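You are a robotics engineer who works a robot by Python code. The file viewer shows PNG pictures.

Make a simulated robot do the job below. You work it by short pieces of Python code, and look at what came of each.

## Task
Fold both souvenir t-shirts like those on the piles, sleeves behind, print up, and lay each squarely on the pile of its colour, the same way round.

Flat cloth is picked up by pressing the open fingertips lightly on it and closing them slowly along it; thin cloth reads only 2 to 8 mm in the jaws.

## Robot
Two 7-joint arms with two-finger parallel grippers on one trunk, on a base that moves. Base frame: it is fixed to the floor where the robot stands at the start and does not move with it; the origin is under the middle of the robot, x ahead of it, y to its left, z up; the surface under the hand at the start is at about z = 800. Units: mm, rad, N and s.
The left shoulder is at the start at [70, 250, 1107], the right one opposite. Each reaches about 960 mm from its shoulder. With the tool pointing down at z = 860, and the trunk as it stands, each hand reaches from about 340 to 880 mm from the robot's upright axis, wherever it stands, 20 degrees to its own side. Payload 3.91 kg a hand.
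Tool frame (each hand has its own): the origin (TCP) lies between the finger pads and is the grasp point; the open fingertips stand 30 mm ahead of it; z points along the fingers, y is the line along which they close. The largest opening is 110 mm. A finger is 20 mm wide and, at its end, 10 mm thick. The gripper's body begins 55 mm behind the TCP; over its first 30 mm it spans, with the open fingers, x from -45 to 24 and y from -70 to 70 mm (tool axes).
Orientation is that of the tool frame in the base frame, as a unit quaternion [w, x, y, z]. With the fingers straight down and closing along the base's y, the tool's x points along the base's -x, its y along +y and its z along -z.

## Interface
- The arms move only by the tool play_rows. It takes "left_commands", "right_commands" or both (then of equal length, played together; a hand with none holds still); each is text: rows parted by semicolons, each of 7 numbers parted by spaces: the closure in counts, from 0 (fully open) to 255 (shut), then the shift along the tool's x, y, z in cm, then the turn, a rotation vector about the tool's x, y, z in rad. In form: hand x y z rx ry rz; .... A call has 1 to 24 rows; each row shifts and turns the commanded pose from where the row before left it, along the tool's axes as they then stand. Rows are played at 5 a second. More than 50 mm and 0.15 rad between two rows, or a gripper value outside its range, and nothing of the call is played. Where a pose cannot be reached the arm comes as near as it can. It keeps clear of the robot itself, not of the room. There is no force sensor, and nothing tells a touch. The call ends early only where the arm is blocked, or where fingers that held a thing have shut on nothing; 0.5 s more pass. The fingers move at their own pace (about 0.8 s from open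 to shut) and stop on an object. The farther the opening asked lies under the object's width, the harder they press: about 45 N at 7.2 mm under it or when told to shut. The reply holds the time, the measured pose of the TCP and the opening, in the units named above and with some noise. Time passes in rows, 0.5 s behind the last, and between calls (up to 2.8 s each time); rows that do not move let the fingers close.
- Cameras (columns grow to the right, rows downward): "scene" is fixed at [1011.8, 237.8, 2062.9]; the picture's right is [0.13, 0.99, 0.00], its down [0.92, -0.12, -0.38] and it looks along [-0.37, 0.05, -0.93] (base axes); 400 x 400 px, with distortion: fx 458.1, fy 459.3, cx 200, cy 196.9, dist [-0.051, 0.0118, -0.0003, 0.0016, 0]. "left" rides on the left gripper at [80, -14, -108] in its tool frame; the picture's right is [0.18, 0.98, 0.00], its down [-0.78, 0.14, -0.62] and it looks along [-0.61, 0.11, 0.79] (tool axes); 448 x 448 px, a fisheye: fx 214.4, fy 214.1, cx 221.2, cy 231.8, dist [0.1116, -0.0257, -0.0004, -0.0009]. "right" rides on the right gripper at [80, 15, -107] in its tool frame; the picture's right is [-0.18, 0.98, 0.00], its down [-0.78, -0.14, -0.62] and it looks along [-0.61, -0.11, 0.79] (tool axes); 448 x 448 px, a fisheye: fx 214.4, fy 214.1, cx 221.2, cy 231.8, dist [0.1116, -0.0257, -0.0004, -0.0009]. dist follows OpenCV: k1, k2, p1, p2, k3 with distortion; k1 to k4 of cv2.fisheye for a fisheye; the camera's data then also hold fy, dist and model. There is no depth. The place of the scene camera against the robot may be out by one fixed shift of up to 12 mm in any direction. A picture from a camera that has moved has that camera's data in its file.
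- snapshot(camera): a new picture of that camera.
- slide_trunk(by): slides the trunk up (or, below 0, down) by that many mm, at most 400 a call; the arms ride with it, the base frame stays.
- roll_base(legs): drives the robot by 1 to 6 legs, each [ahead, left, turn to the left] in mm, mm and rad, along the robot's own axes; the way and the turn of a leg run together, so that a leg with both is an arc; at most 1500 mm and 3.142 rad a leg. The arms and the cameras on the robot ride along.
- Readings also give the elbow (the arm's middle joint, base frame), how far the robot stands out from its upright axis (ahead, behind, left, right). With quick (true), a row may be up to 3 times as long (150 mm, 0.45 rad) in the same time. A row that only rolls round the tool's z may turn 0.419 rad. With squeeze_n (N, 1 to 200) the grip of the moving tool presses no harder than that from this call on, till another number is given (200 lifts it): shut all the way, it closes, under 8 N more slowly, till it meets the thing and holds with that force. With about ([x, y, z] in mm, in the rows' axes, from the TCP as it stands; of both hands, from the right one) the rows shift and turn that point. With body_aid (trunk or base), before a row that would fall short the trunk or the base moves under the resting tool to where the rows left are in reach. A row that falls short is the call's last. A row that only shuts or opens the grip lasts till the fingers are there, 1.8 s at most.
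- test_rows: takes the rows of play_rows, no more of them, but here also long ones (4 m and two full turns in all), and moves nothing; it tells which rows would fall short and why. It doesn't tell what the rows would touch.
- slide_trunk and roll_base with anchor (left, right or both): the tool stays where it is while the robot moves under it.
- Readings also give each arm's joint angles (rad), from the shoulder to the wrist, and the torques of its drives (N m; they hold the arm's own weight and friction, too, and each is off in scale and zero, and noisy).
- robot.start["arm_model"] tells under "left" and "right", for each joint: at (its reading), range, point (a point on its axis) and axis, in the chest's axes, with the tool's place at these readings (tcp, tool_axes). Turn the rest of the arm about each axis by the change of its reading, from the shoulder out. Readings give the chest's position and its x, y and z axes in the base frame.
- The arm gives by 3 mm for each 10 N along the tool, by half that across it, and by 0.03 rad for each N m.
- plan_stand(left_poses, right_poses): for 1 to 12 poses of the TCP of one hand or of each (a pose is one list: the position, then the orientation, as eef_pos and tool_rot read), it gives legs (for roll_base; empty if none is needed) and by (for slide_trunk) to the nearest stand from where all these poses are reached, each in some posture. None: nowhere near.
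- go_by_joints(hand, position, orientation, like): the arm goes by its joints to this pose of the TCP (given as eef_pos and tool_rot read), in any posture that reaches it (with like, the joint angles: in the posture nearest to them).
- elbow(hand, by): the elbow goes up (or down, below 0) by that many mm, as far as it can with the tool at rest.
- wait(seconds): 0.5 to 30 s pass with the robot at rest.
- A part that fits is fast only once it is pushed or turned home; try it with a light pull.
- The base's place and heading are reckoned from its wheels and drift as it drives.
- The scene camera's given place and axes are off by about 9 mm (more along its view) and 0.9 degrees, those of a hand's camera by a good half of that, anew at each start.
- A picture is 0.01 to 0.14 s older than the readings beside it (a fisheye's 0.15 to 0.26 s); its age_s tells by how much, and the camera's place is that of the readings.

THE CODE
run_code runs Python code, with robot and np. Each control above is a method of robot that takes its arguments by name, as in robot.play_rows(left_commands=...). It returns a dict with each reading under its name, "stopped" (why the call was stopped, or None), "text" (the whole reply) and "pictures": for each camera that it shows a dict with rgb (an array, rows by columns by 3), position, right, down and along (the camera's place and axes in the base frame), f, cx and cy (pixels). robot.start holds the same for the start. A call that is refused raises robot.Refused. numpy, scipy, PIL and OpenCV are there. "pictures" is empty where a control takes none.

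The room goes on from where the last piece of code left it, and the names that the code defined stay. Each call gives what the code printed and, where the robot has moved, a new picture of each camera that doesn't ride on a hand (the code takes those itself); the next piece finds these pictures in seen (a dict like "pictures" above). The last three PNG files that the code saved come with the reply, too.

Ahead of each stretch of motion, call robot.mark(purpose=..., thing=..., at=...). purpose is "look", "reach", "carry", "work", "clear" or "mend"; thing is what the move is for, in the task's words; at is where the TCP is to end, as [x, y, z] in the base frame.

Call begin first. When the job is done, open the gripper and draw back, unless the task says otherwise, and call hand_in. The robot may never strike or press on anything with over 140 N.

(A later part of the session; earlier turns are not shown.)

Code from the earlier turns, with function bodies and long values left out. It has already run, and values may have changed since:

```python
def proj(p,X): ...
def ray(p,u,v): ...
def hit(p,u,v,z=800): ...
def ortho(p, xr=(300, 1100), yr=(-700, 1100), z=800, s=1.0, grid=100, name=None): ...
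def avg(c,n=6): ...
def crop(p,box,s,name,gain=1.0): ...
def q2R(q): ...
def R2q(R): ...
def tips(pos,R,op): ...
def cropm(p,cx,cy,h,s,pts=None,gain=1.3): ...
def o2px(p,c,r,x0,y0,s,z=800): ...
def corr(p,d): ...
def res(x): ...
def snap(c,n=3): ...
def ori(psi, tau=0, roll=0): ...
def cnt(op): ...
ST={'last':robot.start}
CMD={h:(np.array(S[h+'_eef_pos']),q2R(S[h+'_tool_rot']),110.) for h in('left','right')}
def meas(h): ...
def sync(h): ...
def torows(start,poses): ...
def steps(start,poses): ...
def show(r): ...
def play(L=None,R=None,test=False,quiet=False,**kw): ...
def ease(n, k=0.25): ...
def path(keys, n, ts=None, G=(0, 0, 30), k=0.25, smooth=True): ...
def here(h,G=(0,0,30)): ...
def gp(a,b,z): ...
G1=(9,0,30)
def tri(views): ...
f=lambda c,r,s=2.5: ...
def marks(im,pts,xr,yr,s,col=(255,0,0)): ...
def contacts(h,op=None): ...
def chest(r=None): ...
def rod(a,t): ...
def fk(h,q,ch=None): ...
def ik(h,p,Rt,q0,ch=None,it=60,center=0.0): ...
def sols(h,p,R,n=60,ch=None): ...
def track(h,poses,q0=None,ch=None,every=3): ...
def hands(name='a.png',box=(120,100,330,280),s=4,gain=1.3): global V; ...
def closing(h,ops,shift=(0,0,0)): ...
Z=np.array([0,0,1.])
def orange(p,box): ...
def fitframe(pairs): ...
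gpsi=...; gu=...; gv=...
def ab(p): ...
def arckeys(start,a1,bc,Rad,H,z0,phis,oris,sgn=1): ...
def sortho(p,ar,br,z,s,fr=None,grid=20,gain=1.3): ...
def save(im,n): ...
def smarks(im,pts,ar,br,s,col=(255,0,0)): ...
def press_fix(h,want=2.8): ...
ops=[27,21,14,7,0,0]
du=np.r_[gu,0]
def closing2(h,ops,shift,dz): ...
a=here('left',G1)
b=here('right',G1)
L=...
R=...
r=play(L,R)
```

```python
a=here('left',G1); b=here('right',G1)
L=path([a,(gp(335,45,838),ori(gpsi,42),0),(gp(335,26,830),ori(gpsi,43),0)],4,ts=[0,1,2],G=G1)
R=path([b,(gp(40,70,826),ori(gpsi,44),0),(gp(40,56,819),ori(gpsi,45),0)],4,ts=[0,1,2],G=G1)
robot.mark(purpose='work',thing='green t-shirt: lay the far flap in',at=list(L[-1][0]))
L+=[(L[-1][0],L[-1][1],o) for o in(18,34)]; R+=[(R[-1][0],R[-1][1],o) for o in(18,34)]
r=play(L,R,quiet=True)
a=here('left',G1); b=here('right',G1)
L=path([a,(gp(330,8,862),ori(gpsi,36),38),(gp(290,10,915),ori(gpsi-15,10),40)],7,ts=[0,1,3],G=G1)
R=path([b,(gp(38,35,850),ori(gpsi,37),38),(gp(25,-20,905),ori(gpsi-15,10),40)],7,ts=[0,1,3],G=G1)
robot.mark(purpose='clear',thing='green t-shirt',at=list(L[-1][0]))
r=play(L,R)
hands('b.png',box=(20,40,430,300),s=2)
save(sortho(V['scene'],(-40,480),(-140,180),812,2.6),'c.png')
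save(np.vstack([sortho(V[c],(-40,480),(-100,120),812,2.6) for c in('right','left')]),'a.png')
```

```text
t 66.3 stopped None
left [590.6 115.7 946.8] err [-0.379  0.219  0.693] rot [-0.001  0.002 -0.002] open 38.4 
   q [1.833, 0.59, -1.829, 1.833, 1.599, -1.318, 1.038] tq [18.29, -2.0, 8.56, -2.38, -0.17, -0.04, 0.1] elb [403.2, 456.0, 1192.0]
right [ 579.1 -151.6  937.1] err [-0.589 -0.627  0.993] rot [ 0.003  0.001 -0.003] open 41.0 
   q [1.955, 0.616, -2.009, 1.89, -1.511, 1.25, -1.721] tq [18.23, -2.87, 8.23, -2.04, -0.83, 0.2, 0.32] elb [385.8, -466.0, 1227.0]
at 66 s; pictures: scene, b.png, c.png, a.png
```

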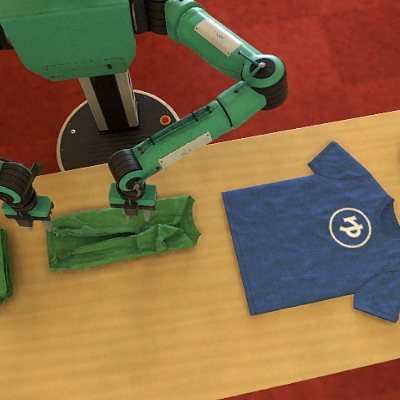

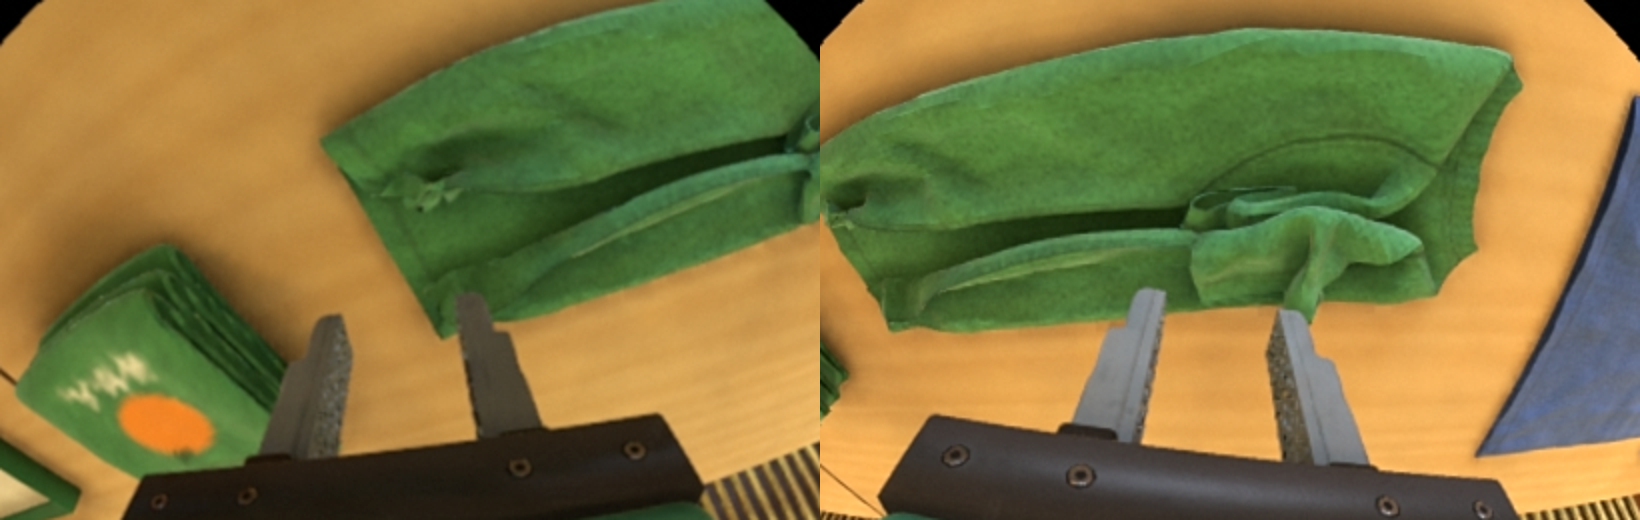

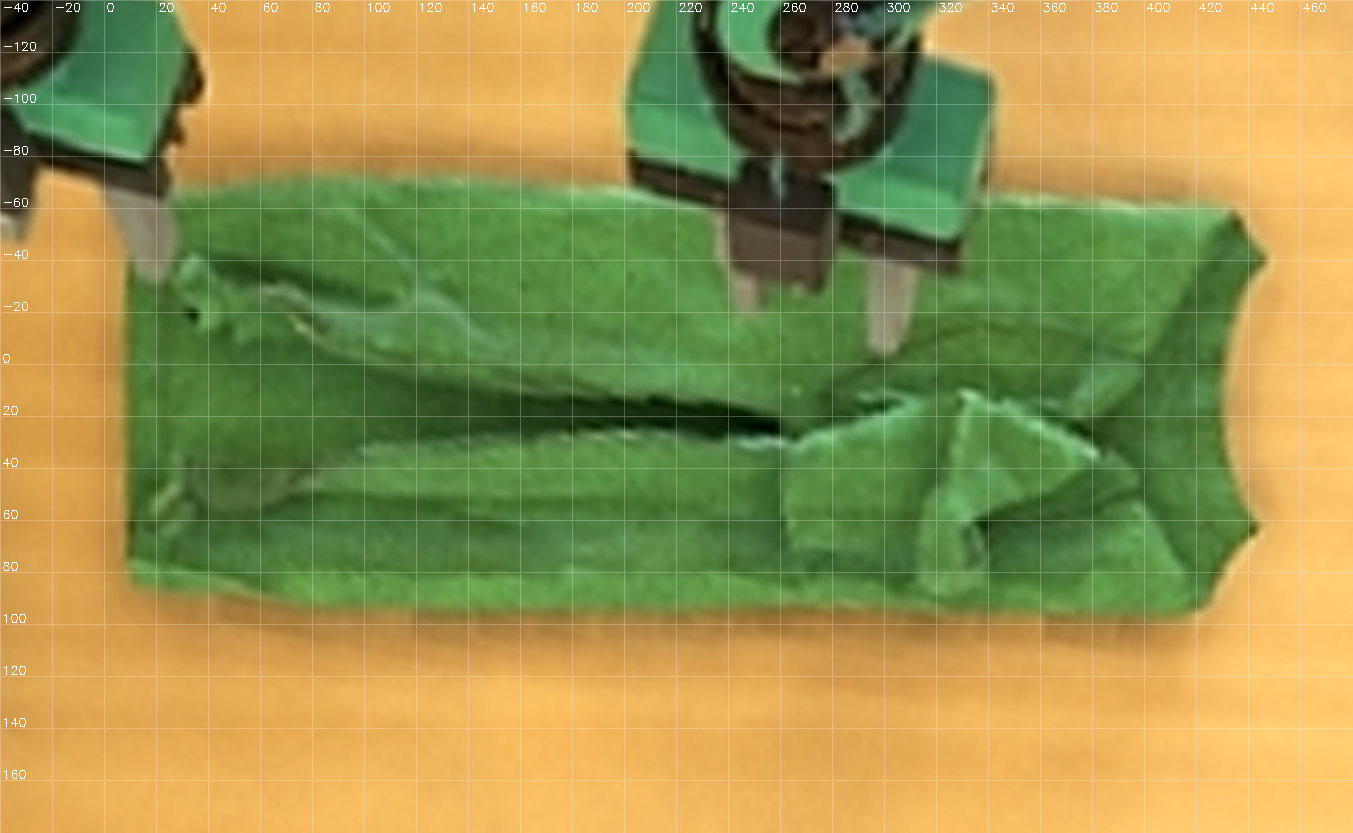

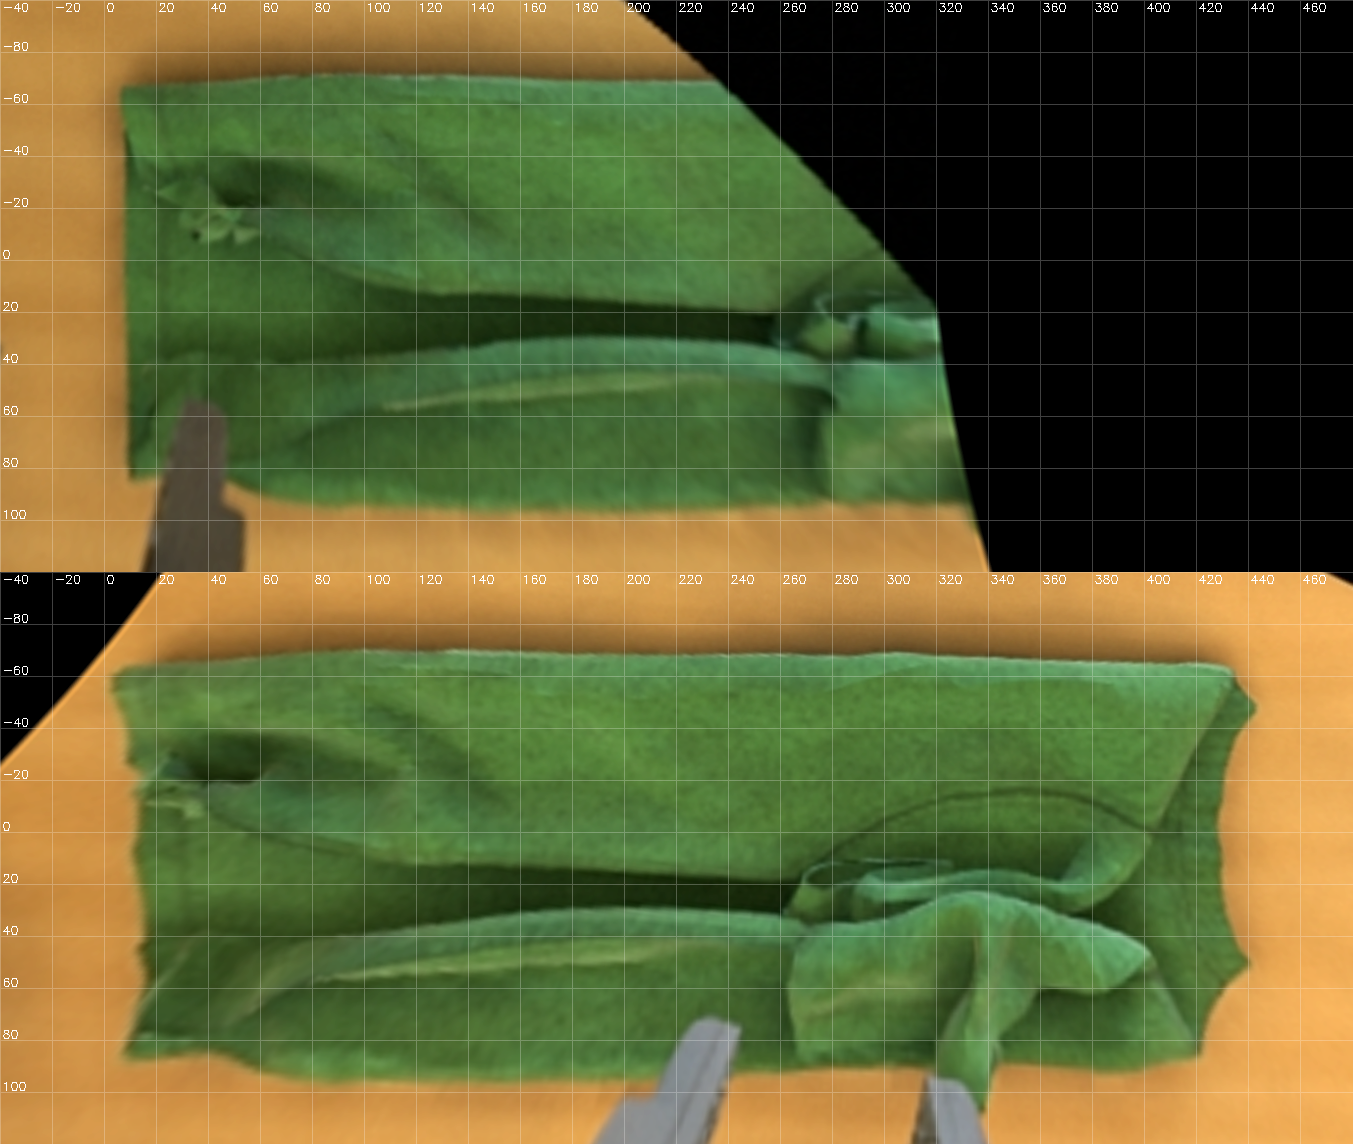

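```python
def segd(a,b,c,d):
    s=np.linspace(0,1,15)[:,None]; A=a+(b-a)*s; B=c+(d-c)*s
    return np.linalg.norm(A[:,None]-B[None],axis=2).min()
def caps(h,q,ch=None):
    p,R,pts,_=fk(h,q,ch); T=lambda *v:p+R@np.array(v,float); cy=-14 if h=='left' else 15
    return {'upper':(pts[1],pts[3],55),'fore':(pts[3],pts[5],45),'wrist':(pts[5],T(0,0,-110),48),'body':(T(-10,-45,-75),T(-10,45,-75),38),'cam':(T(80,cy,-108),T(92,cy,-125),22),'fing':(T(0,0,-50),T(0,0,15),22)}
def both(L,R,ql=None,qr=None,ch=None,every=4):
    q={'left':np.array(ql if ql is not None else ST['last']['left_joint angles']),'right':np.array(qr if qr is not None else ST['last']['right_joint angles'])}
    for i,(a,b) in enumerate(zip(L,R)):
        es=[]
        for h,t in(('left',a),('right',b)):
            q[h],e,er,_=ik(h,t[0],t[1],q[h],ch,it=22,center=0.05); es.append(round(e+er*200,1))
        A=caps('left',q['left'],ch);B=caps('right',q['right'],ch)
        d=min((segd(A[m][0],A[m][1],B[n][0],B[n][1])-A[m][2]-B[n][2],m,n) for m in A for n in B)
        if i%every==0 or i==len(L)-1 or d[0]<15 or max(es)>3: print(i,q['left'].round(2),q['right'].round(2),es,round(d[0]),d[1:])
    return q['left'],q['right']
GC=(0,0,30)
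RL3=ori(gpsi-180,0); RR3=ori(gpsi-180,-20)
pl=gp(30,70,840); pr=gp(30,-50,840)
L=path([here('left'),(gp(200,60,925),ori(gpsi-95,3),30),(gp(50,72,885),ori(gpsi-165,0),29),(pl,RL3,29)],24,ts=[0,80,150,168],k=0.08)
R=path([here('right'),(gp(5,-60,915),ori(gpsi-95,-8),30),(gp(25,-56,885),ori(gpsi-165,-20),29),(pr,RR3,29)],24,ts=[0,80,150,168],k=0.08)
play(L,R,test=True); ql,qr=both(L,R)
def foldkeys(b,a0,a1,H,z0,z1,tau):
    ks=[]
    for t,ro in zip((0,.15,.33,.5,.67,.85,1),(0,0,0,5,10,18,25)):
        ph=np.pi*t; ks.append((gp((a0+a1)/2-(a1-a0)/2*np.cos(ph),b,z0+(z1-z0)*t+H*np.sin(ph)),ori(gpsi-180,tau,ro),0))
    return ks
L2=path(foldkeys(70,44,385,125,805,835,0),16);R2=path(foldkeys(-50,44,385,125,805,835,-20),16)
both(L2,R2,ql,qr); print(L2[-1][1][:,2])
```

```text
{'left': array([21.369,  0.13 ]), 'right': array([20.926,  0.132])} 24
every row is in reach
0 [ 1.8   0.59 -1.8   1.81  1.59 -1.34  0.97] [ 1.91  0.62 -1.96  1.88 -1.53  1.29 -1.68] [np.float64(0.0), np.float64(0.0)] 104 ('body', 'body')
4 [ 1.72  0.53 -1.69  1.68  1.63 -1.41  0.39] [ 1.83  0.7  -1.83  1.91 -1.48  1.39 -1.21] [np.float64(0.0), np.float64(0.0)] 121 ('body', 'cam')
8 [ 1.68  0.42 -1.64  1.53  1.67 -1.47 -0.17] [ 1.77  0.77 -1.75  1.93 -1.43  1.4  -0.73] [np.float64(0.0), np.float64(0.0)] 95 ('body', 'cam')
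12 [ 1.67  0.28 -1.62  1.37  1.69 -1.52 -0.7 ] [ 1.73  0.83 -1.7   1.98 -1.46  1.35 -0.22] [np.float64(0.0), np.float64(0.0)] 83 ('body', 'cam')
16 [ 1.64  0.09 -1.62  1.17  1.67 -1.54 -1.22] [ 1.68  0.85 -1.67  2.07 -1.65  1.29  0.4 ] [np.float64(0.0), np.float64(0.0)] 44 ('wrist', 'cam')
20 [ 1.59 -0.09 -1.62  0.97  1.62 -1.54 -1.76] [ 1.61  0.81 -1.67  2.14 -1.89  1.32  1.05] [np.float64(0.0), np.float64(0.0)] 27 ('wrist', 'cam')
23 [ 1.52 -0.14 -1.62  0.9   1.56 -1.5  -2.02] [ 1.54  0.74 -1.71  2.11 -2.02  1.36  1.36] [np.float64(0.0), np.float64(0.0)] 18 ('wrist', 'cam')
0 [ 1.48 -0.1  -1.63  0.95  1.53 -1.47 -2.02] [ 1.5   0.7  -1.73  2.08 -2.07  1.35  1.4 ] [np.float64(0.0), np.float64(0.0)] 18 ('wrist', 'cam')
4 [ 1.62  0.07 -1.58  1.16  1.61 -1.58 -1.98] [ 1.67  0.55 -1.66  2.06 -1.86  1.46  1.47] [np.float64(0.0), np.float64(0.0)] 18 ('wrist', 'cam')
8 [ 1.65  0.44 -1.55  1.46  1.69 -1.53 -2.05] [ 1.83  0.12 -1.73  1.8  -1.69  1.52  1.62] [np.float64(0.0), np.float64(0.0)] 19 ('wrist', 'cam')
12 [ 1.49  0.79 -1.48  1.6   1.72 -1.36 -2.28] [ 1.79 -0.33 -1.86  1.34 -1.62  1.59  1.63] [np.float64(0.0), np.float64(0.0)] 18 ('wrist', 'cam')
15 [ 1.32  0.85 -1.39  1.58  1.73 -1.25 -2.41] [ 1.32 -0.39 -1.54  1.17 -2.23  2.    1.47] [np.float64(0.0), np.float64(6.3)] 20 ('wrist', 'cam')
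[ 0.03  -0.422 -0.906]
at 66 s; pictures: scene
```

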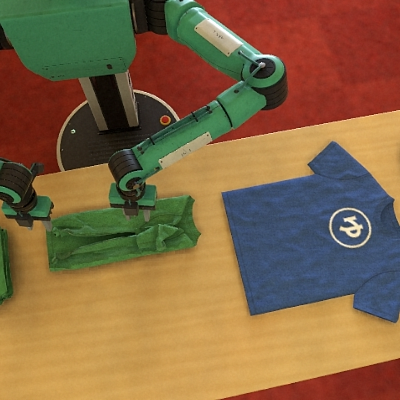

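```python
RR3=ori(gpsi-180,-24)
G2=(-9,0,30)
pl=gp(30,70,842); pr=gp(30,-58,842)
L=path([here('left'),(gp(200,60,925),ori(gpsi-95,3),30),(gp(50,72,885),ori(gpsi-165,0),29),(pl,RL3,29)],23,ts=[0,80,150,168],k=0.08)
R=path([here('right',G2),(gp(5,-60,915),ori(gpsi-95,-10),30),(gp(25,-62,885),ori(gpsi-165,-24),29),(pr,RR3,29)],23,ts=[0,80,150,168],k=0.08,G=G2)
robot.mark(purpose='reach',thing='green t-shirt, hem corners',at=list(L[-1][0]-[0,0,38]))
r=play(L,R)
hands('b.png',box=(20,40,430,300),s=2)
save(np.hstack([smarks(sortho(V[c],(-40,160),(-110,130),809,3.5),list(contacts('left'))+list(contacts('right')),(-40,160),(-110,130),3.5) for c in('right','left')]),'a.png')
```

```text
t 72.1 stopped None
left [ 665.7 -137.6  872.7] err [0.173 1.361 0.7  ] rot [ 0.004  0.    -0.   ] open 29.3 
   q [1.576, -0.141, -1.717, 0.922, 1.66, -1.457, -2.012] tq [21.61, -0.8, 6.97, -1.47, 0.0, -0.05, 0.01] elb [463.1, 174.1, 1105.9]
right [ 532.8 -149.2  873.6] err [-1.074 -0.957  0.533] rot [ 0.008  0.    -0.003] open 29.3 
   q [1.929, 0.654, -2.159, 2.166, -2.004, 1.063, 1.574] tq [15.33, -1.98, 8.14, -0.07, -1.0, 0.21, 0.27] elb [380.0, -480.0, 1211.0]
at 72 s; pictures: scene, b.png, a.png
```

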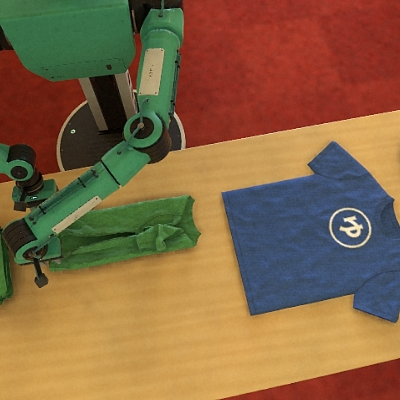

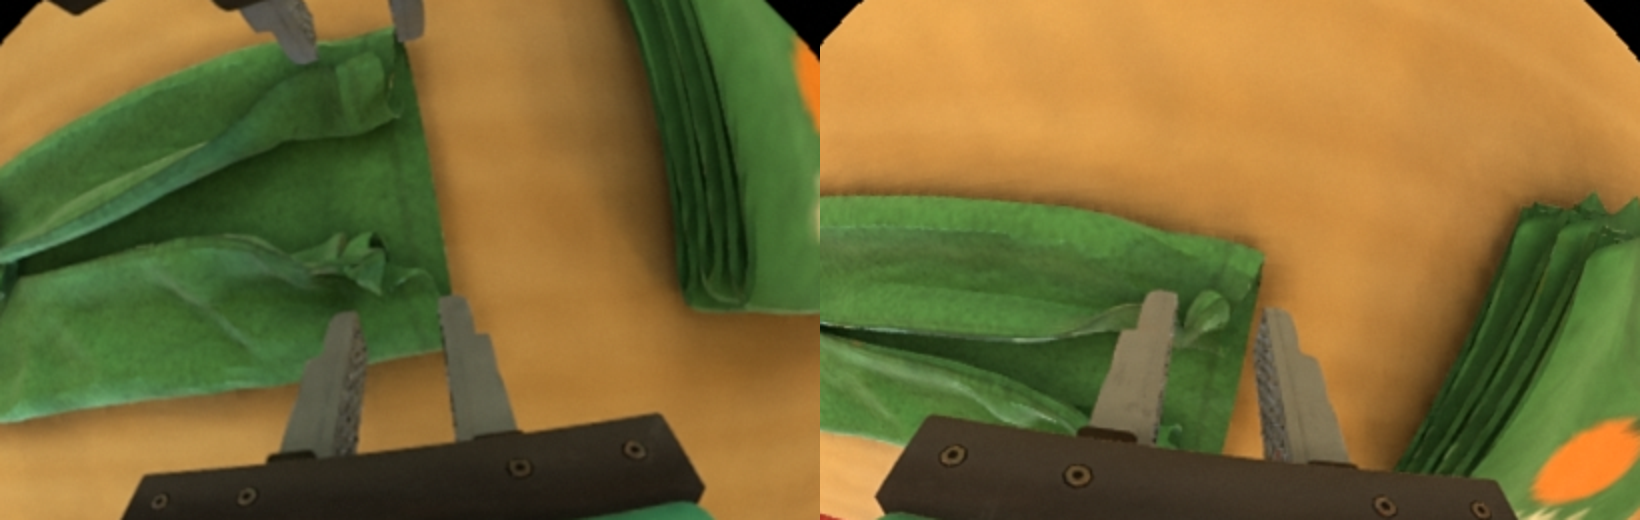

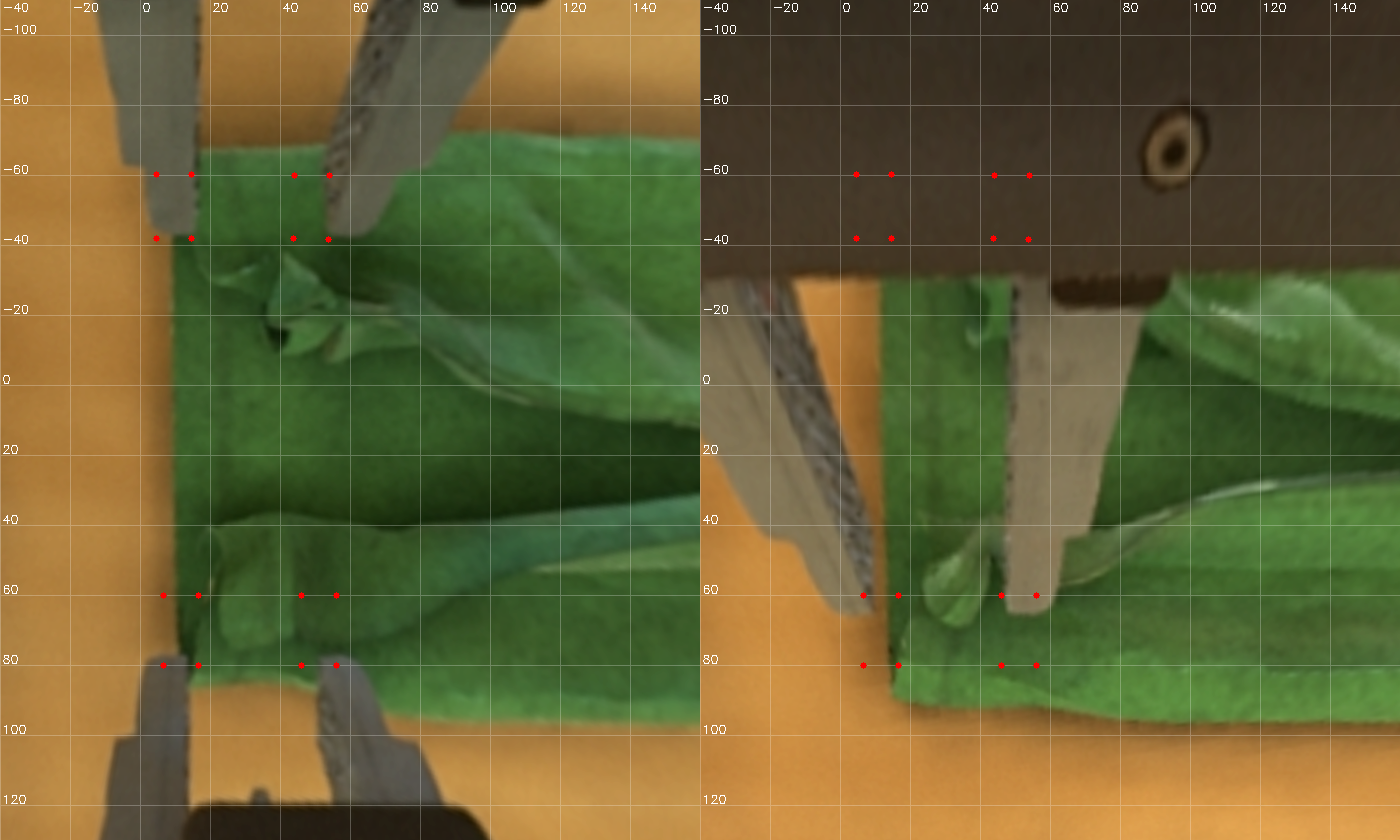

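```python
pl=gp(35,73,801.5); pr=gp(32,-57,804)
L=path([here('left'),(pl+[0,0,12],RL3,29),(pl,RL3,29)],5,ts=[0,1,2],k=0)
R=path([here('right',G2),(pr+[0,0,12],RR3,29),(pr,RR3,29)],5,ts=[0,1,2],G=G2,k=0)
robot.mark(purpose='reach',thing='green t-shirt, hem corners',at=list(L[-1][0]))
r=play(L,R)
dz={h:float(np.clip(press_fix(h,3.0),-3,4)) for h in('left','right')}; print(dz)
hands('b.png')
ops=[24,19,13,7,0,0]
robot.mark(purpose='work',thing='green t-shirt: fold the hem up to the shoulders',at=list(gp(385,73,865)))
r=play(closing2('left',ops,du*11,dz['left']),closing2('right',ops,du*11,dz['right']))
hands('a.png')
```

```text
t 73.6 stopped None
left [ 668.5 -133.3  835.4] err [0.332 0.463 3.9  ] rot [ 0.006  0.    -0.   ] open 29.3 
   q [1.517, -0.147, -1.735, 0.892, 1.623, -1.417, -2.032] tq [18.13, -0.67, 4.67, -1.37, -0.07, -0.03, 0.06] elb [462.1, 172.0, 1084.1]
right [ 533.6 -146.5  837.6] err [-1.131 -0.323  2.533] rot [ 0.006 -0.004 -0.002] open 28.9 
   q [1.852, 0.627, -2.185, 2.138, -2.101, 1.042, 1.627] tq [14.08, -2.18, 6.11, 0.42, -0.46, 0.02, 0.28] elb [394.2, -472.2, 1190.0]
{'left': 0.8999999999999773, 'right': -0.4669935169602013}
t 75.1 stopped None
left [ 667.5 -123.2  835.5] err [ 0.105 -0.41   3.1  ] rot [ 0.    -0.004 -0.002] open 3.4 
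   q [1.531, -0.113, -1.754, 0.941, 1.639, -1.4, -2.021] tq [18.29, 1.3, 4.32, -1.39, -0.25, -0.24, 0.01] elb [465.0, 185.1, 1087.8]
right [ 532.7 -136.4  837.4] err [-1.257 -1.196  2.8  ] rot [ 0.004 -0.002 -0.002] open 3.4 
   q [1.845, 0.602, -2.171, 2.133, -2.096, 1.056, 1.641] tq [12.46, -2.32, 5.03, 1.72, -0.3, -0.06, 0.25] elb [399.0, -462.9, 1188.0]
at 75 s; pictures: scene, b.png, a.png
```

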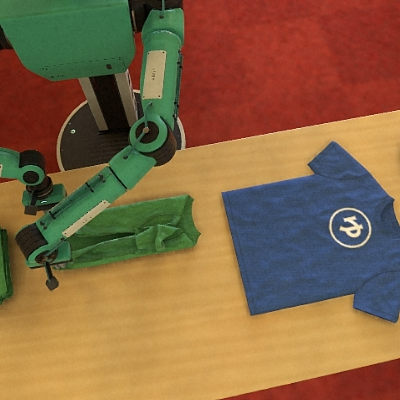

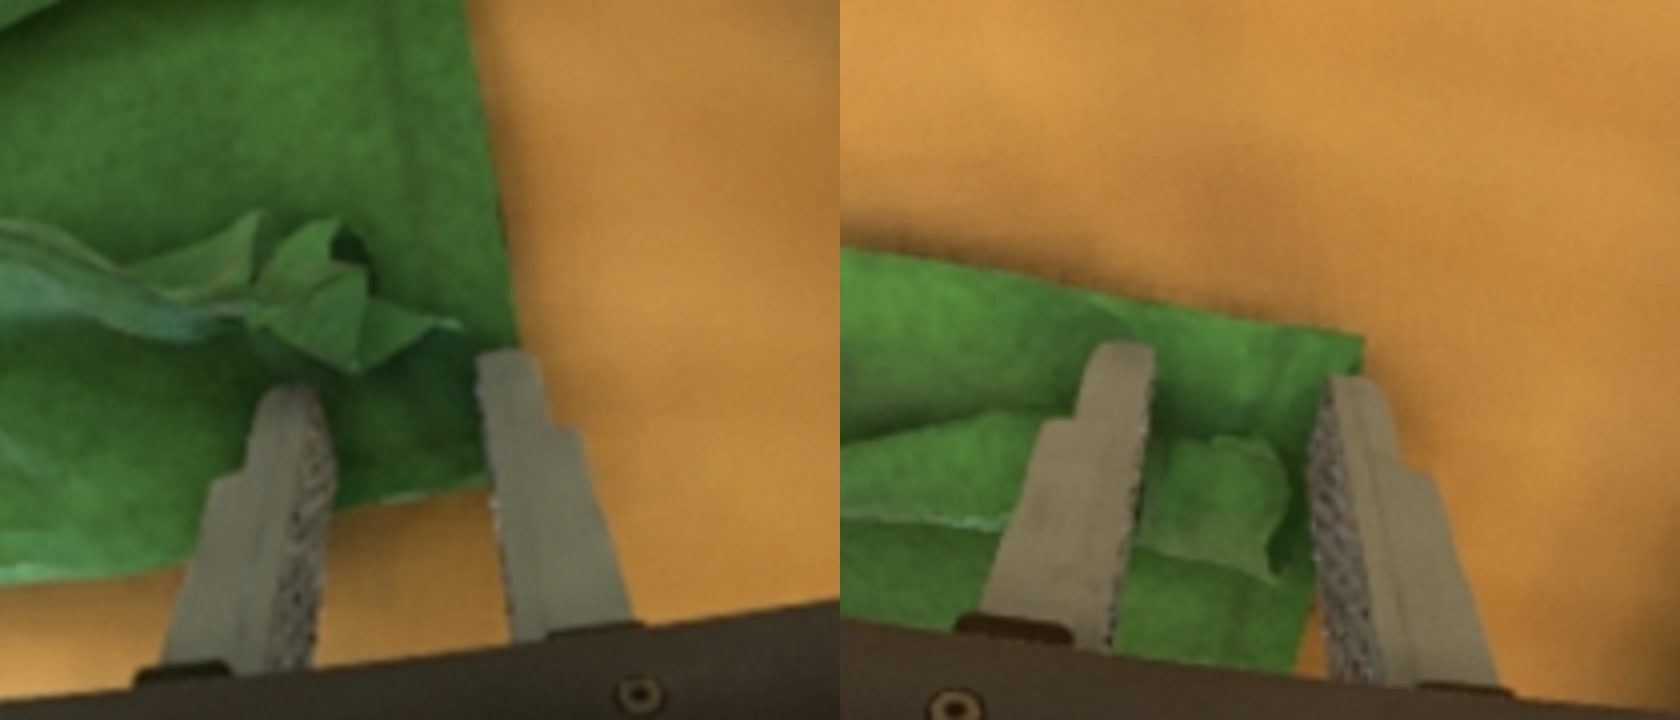

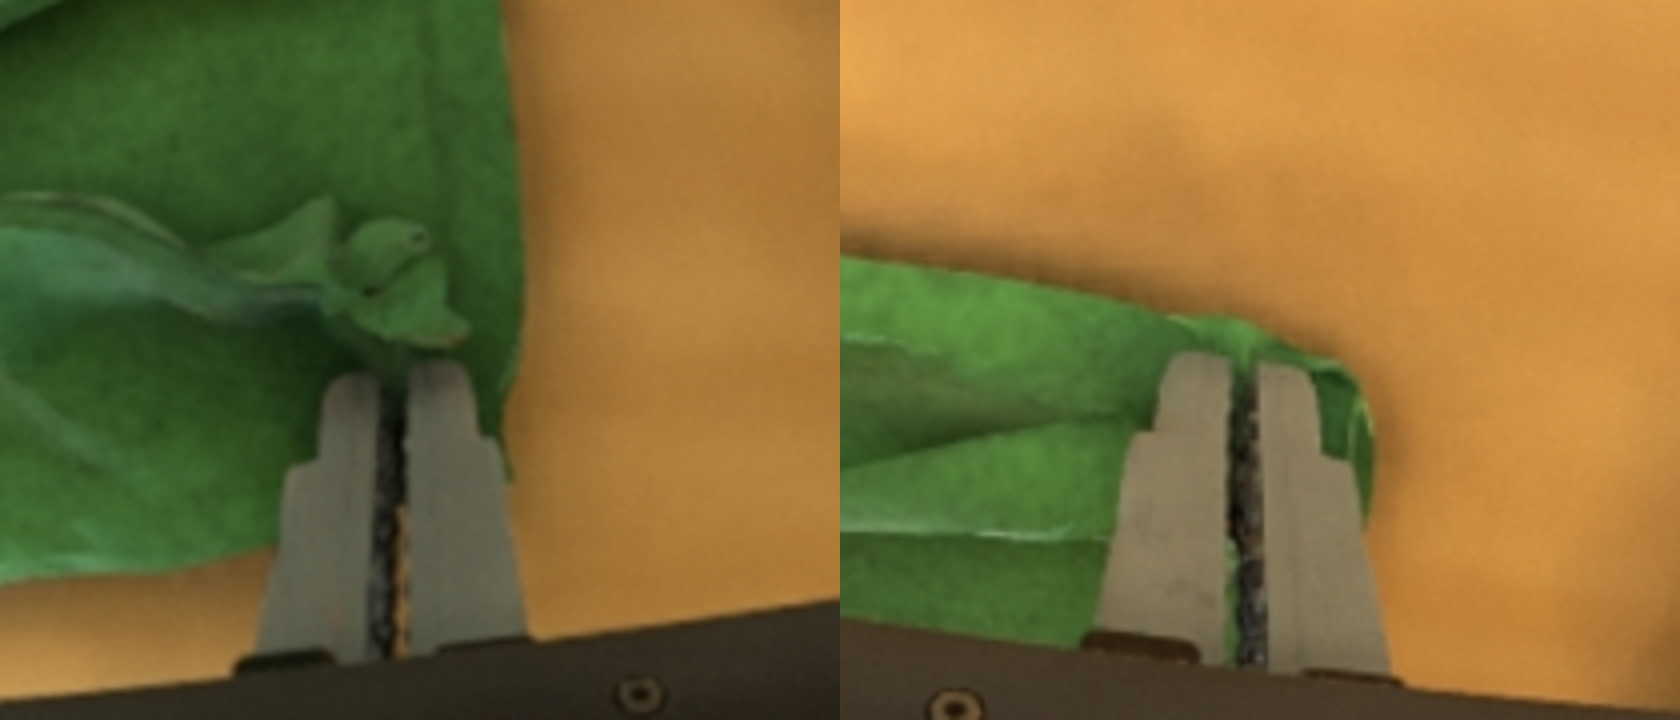

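```python
a=here('left'); b=here('right',G2); aL=ab(a[0]); aR=ab(b[0]); print(aL,aR)
pts=[(62,850,0),(120,915,0),(200,945,2),(290,925,6)]
L=path([a]+[(gp(x,aL[1]+1,z),ori(gpsi-180,0,ro),0) for x,z,ro in pts],12)
R=path([b]+[(gp(x,aR[1]-1,z),ori(gpsi-180,-24,ro),0) for x,z,ro in pts],12,G=G2)
play(L,R,test=True)
r=play(L,R)
hands('b.png',box=(0,20,448,320),s=2)
save(sortho(V['scene'],(-40,480),(-200,180),812,2.4),'c.png')
```

```text
[ 46.   73.  802.4] [ 43.    -57.    803.533]
{'left': array([33.56 ,  0.024]), 'right': array([33.559,  0.024])} 12
every row is in reach
t 78.7 stopped None
left [650.8 124.6 955.2] err [-0.213  0.796  0.364] rot [ 0.002  0.004 -0.   ] open 3.4 
   q [1.695, 0.539, -1.649, 1.52, 1.726, -1.471, -2.098] tq [20.24, 0.28, 9.16, -1.26, 0.1, 0.06, 0.05] elb [420.9, 438.1, 1149.1]
right [514.5 113.9 957.4] err [-0.936 -0.347  1.483] rot [ 0.005 -0.001  0.002] open 3.4 
   q [2.0, -0.03, -1.906, 1.761, -1.621, 1.309, 1.731] tq [17.94, 5.47, 7.51, -3.74, -0.92, 0.58, 0.31] elb [436.0, -218.8, 1267.0]
at 79 s; pictures: scene, b.png, c.png
```

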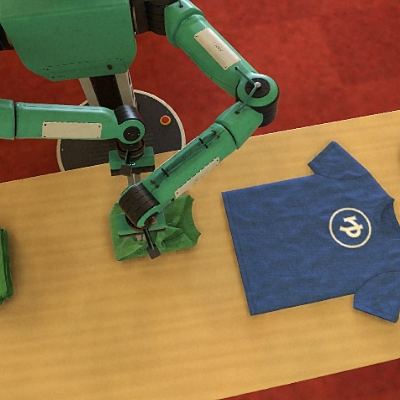

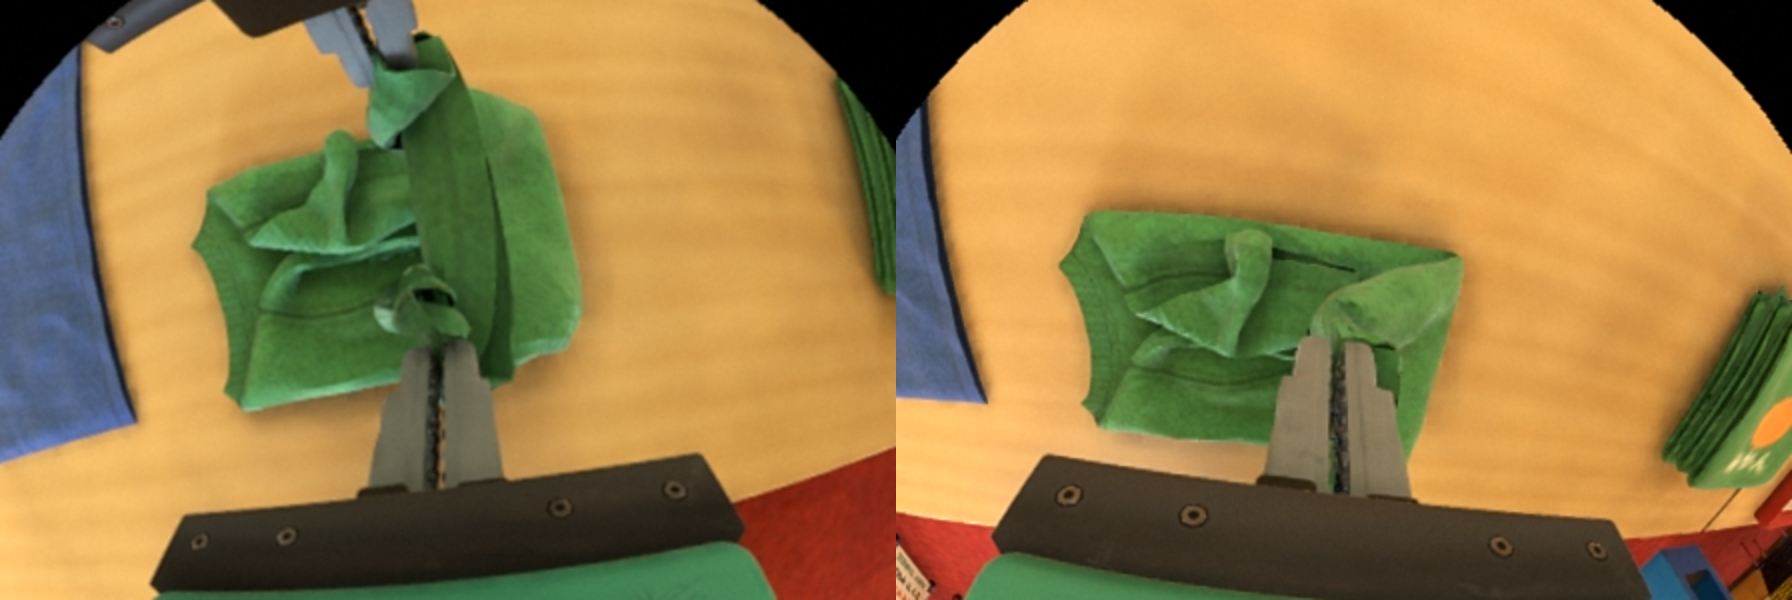

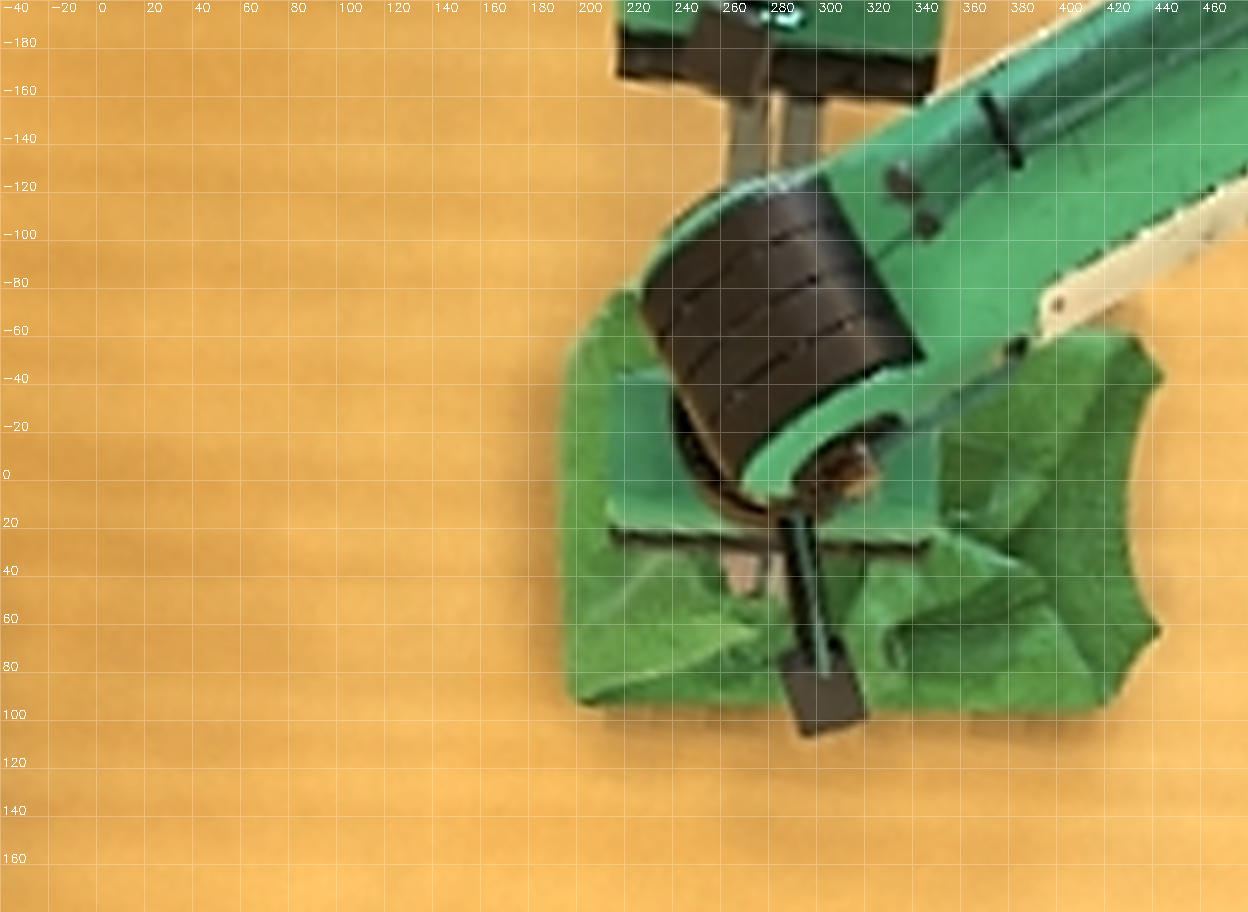

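```python
a=here('left'); b=here('right',G2)
pts=[(350,885,10),(392,830,14)]
L=path([a]+[(gp(x,75,z),ori(gpsi-180,0,ro*1.6),0) for x,z,ro in pts],7)
R=path([b]+[(gp(x,-56,z-2),ori(gpsi-180,-24,ro),0) for x,z,ro in pts],7,G=G2)
play(L,R,test=True); both(L,R,every=3)
```

```text
{'left': array([26.188,  0.058]), 'right': array([25.327,  0.024])} 7
every row is in reach
0 [ 1.67  0.57 -1.63  1.52  1.72 -1.46 -2.13] [ 1.96 -0.06 -1.89  1.71 -1.63  1.34  1.72] [np.float64(0.0), np.float64(0.0)] 35 ('wrist', 'cam')
3 [ 1.51  0.76 -1.53  1.58  1.72 -1.34 -2.27] [ 1.83 -0.24 -1.89  1.5  -1.69  1.44  1.72] [np.float64(0.0), np.float64(0.0)] 39 ('wrist', 'cam')
6 [ 1.36  0.84 -1.45  1.56  1.72 -1.26 -2.41] [ 1.68 -0.36 -1.9   1.33 -1.78  1.52  1.7 ] [np.float64(0.0), np.float64(0.0)] 42 ('wrist', 'cam')
at 79 s; pictures: scene
```

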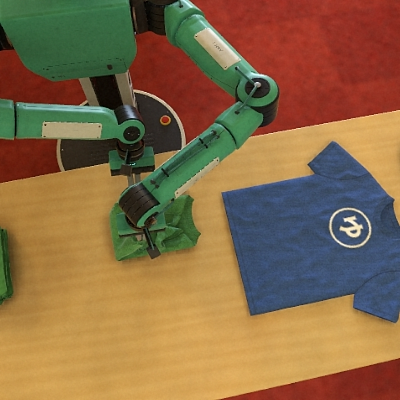

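```python
r=play(L,R)
hands('b.png',box=(0,20,448,320),s=2)
save(sortho(V['scene'],(140,480),(-140,140),815,3),'c.png')
```

```text
t 80.6 stopped None
left [644.1 234.7 858.2] err [-0.154  0.802  0.464] rot [ 0.    -0.001  0.005] open 3.4 
   q [1.457, 0.848, -1.588, 1.58, 1.777, -1.19, -2.402] tq [18.28, 0.98, 8.66, 0.25, 0.19, 0.12, 0.12] elb [348.0, 537.0, 1076.0]
right [509.9 219.9 860. ] err [-0.363 -0.367  1.747] rot [ 0.004 -0.001 -0.001] open 3.4 
   q [1.735, -0.367, -1.934, 1.354, -1.728, 1.471, 1.726] tq [17.17, 4.0, 8.09, -1.34, -0.88, 0.47, 0.3] elb [433.0, -88.9, 1160.9]
at 82 s; pictures: scene, b.png, c.png
```

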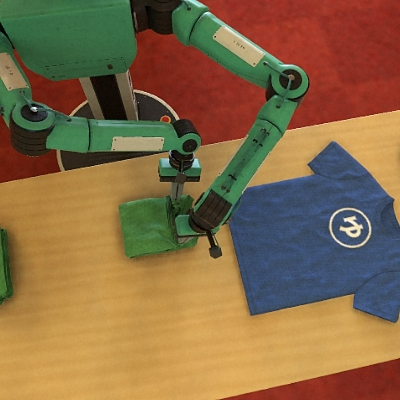

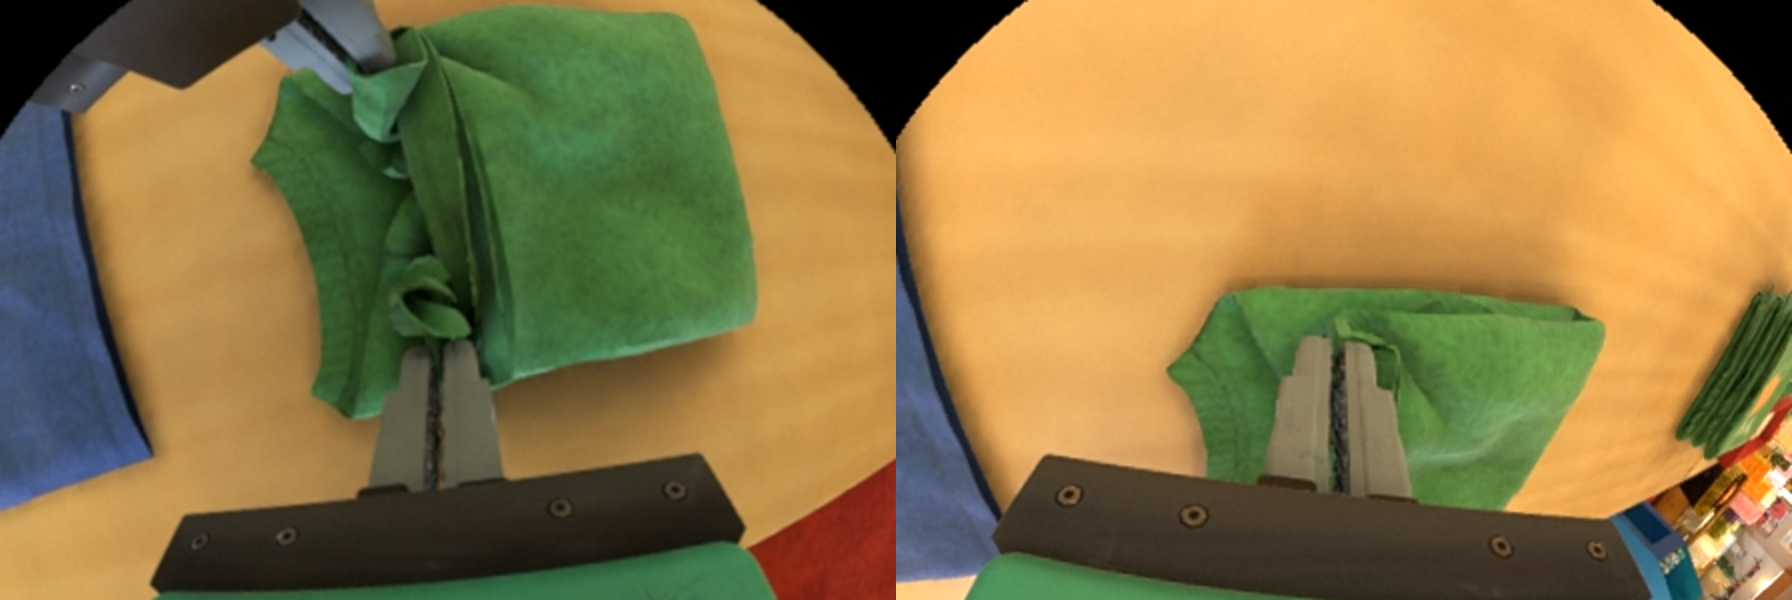

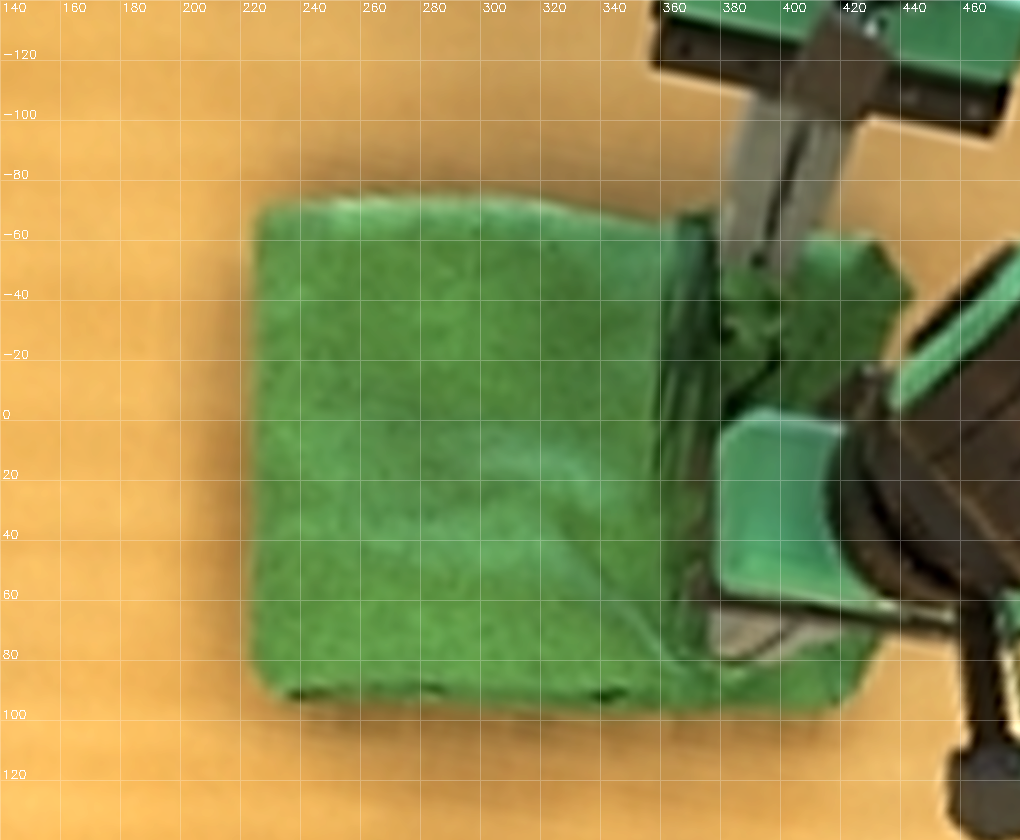

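```python
a=here('left'); b=here('right',G2)
L=[(CMD['left'][0]+du*s,CMD['left'][1],o) for s,o in((4,14),(12,28))]
R=[(CMD['right'][0]+du*s,CMD['right'][1],o) for s,o in((4,14),(12,28))]
L+=path([(a[0]+du*12,a[1],28),(gp(414,75,852),ori(gpsi-180,0,16),34),(gp(390,77,895),ori(gpsi-180,0,6),40)],5)
R+=path([(b[0]+du*12,b[1],28),(gp(412,-58,850),ori(gpsi-180,-24,10),34),(gp(388,-58,895),ori(gpsi-180,-24,4),40)],5,G=G2)
robot.mark(purpose='clear',thing='green t-shirt, hem',at=list(L[-1][0]))
play(L,R,test=True)
r=play(L,R)
hands('b.png',box=(0,20,448,320),s=2)
save(sortho(V['scene'],(140,480),(-140,140),815,3),'c.png')
```

```text
{'left': array([20.251,  0.079]), 'right': array([19.862,  0.05 ])} 7
every row is in reach
t 83.4 stopped None
left [646.6 225.2 925.3] err [-0.373  1.432  0.464] rot [-0.001 -0.     0.004] open 39.1 
   q [1.651, 0.738, -1.658, 1.581, 1.689, -1.452, -2.236] tq [19.12, -0.85, 8.84, -0.96, -0.02, -0.03, 0.08] elb [377.9, 504.9, 1128.9]
right [507.7 211.3 928. ] err [-0.881  0.339  2.   ] rot [ 0.001 -0.002  0.002] open 38.4 
   q [1.822, -0.225, -1.806, 1.52, -1.728, 1.405, 1.716] tq [16.76, 5.38, 8.68, -3.56, -0.86, 0.4, 0.3] elb [445.1, -142.0, 1197.0]
at 83 s; pictures: scene, b.png, c.png
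```

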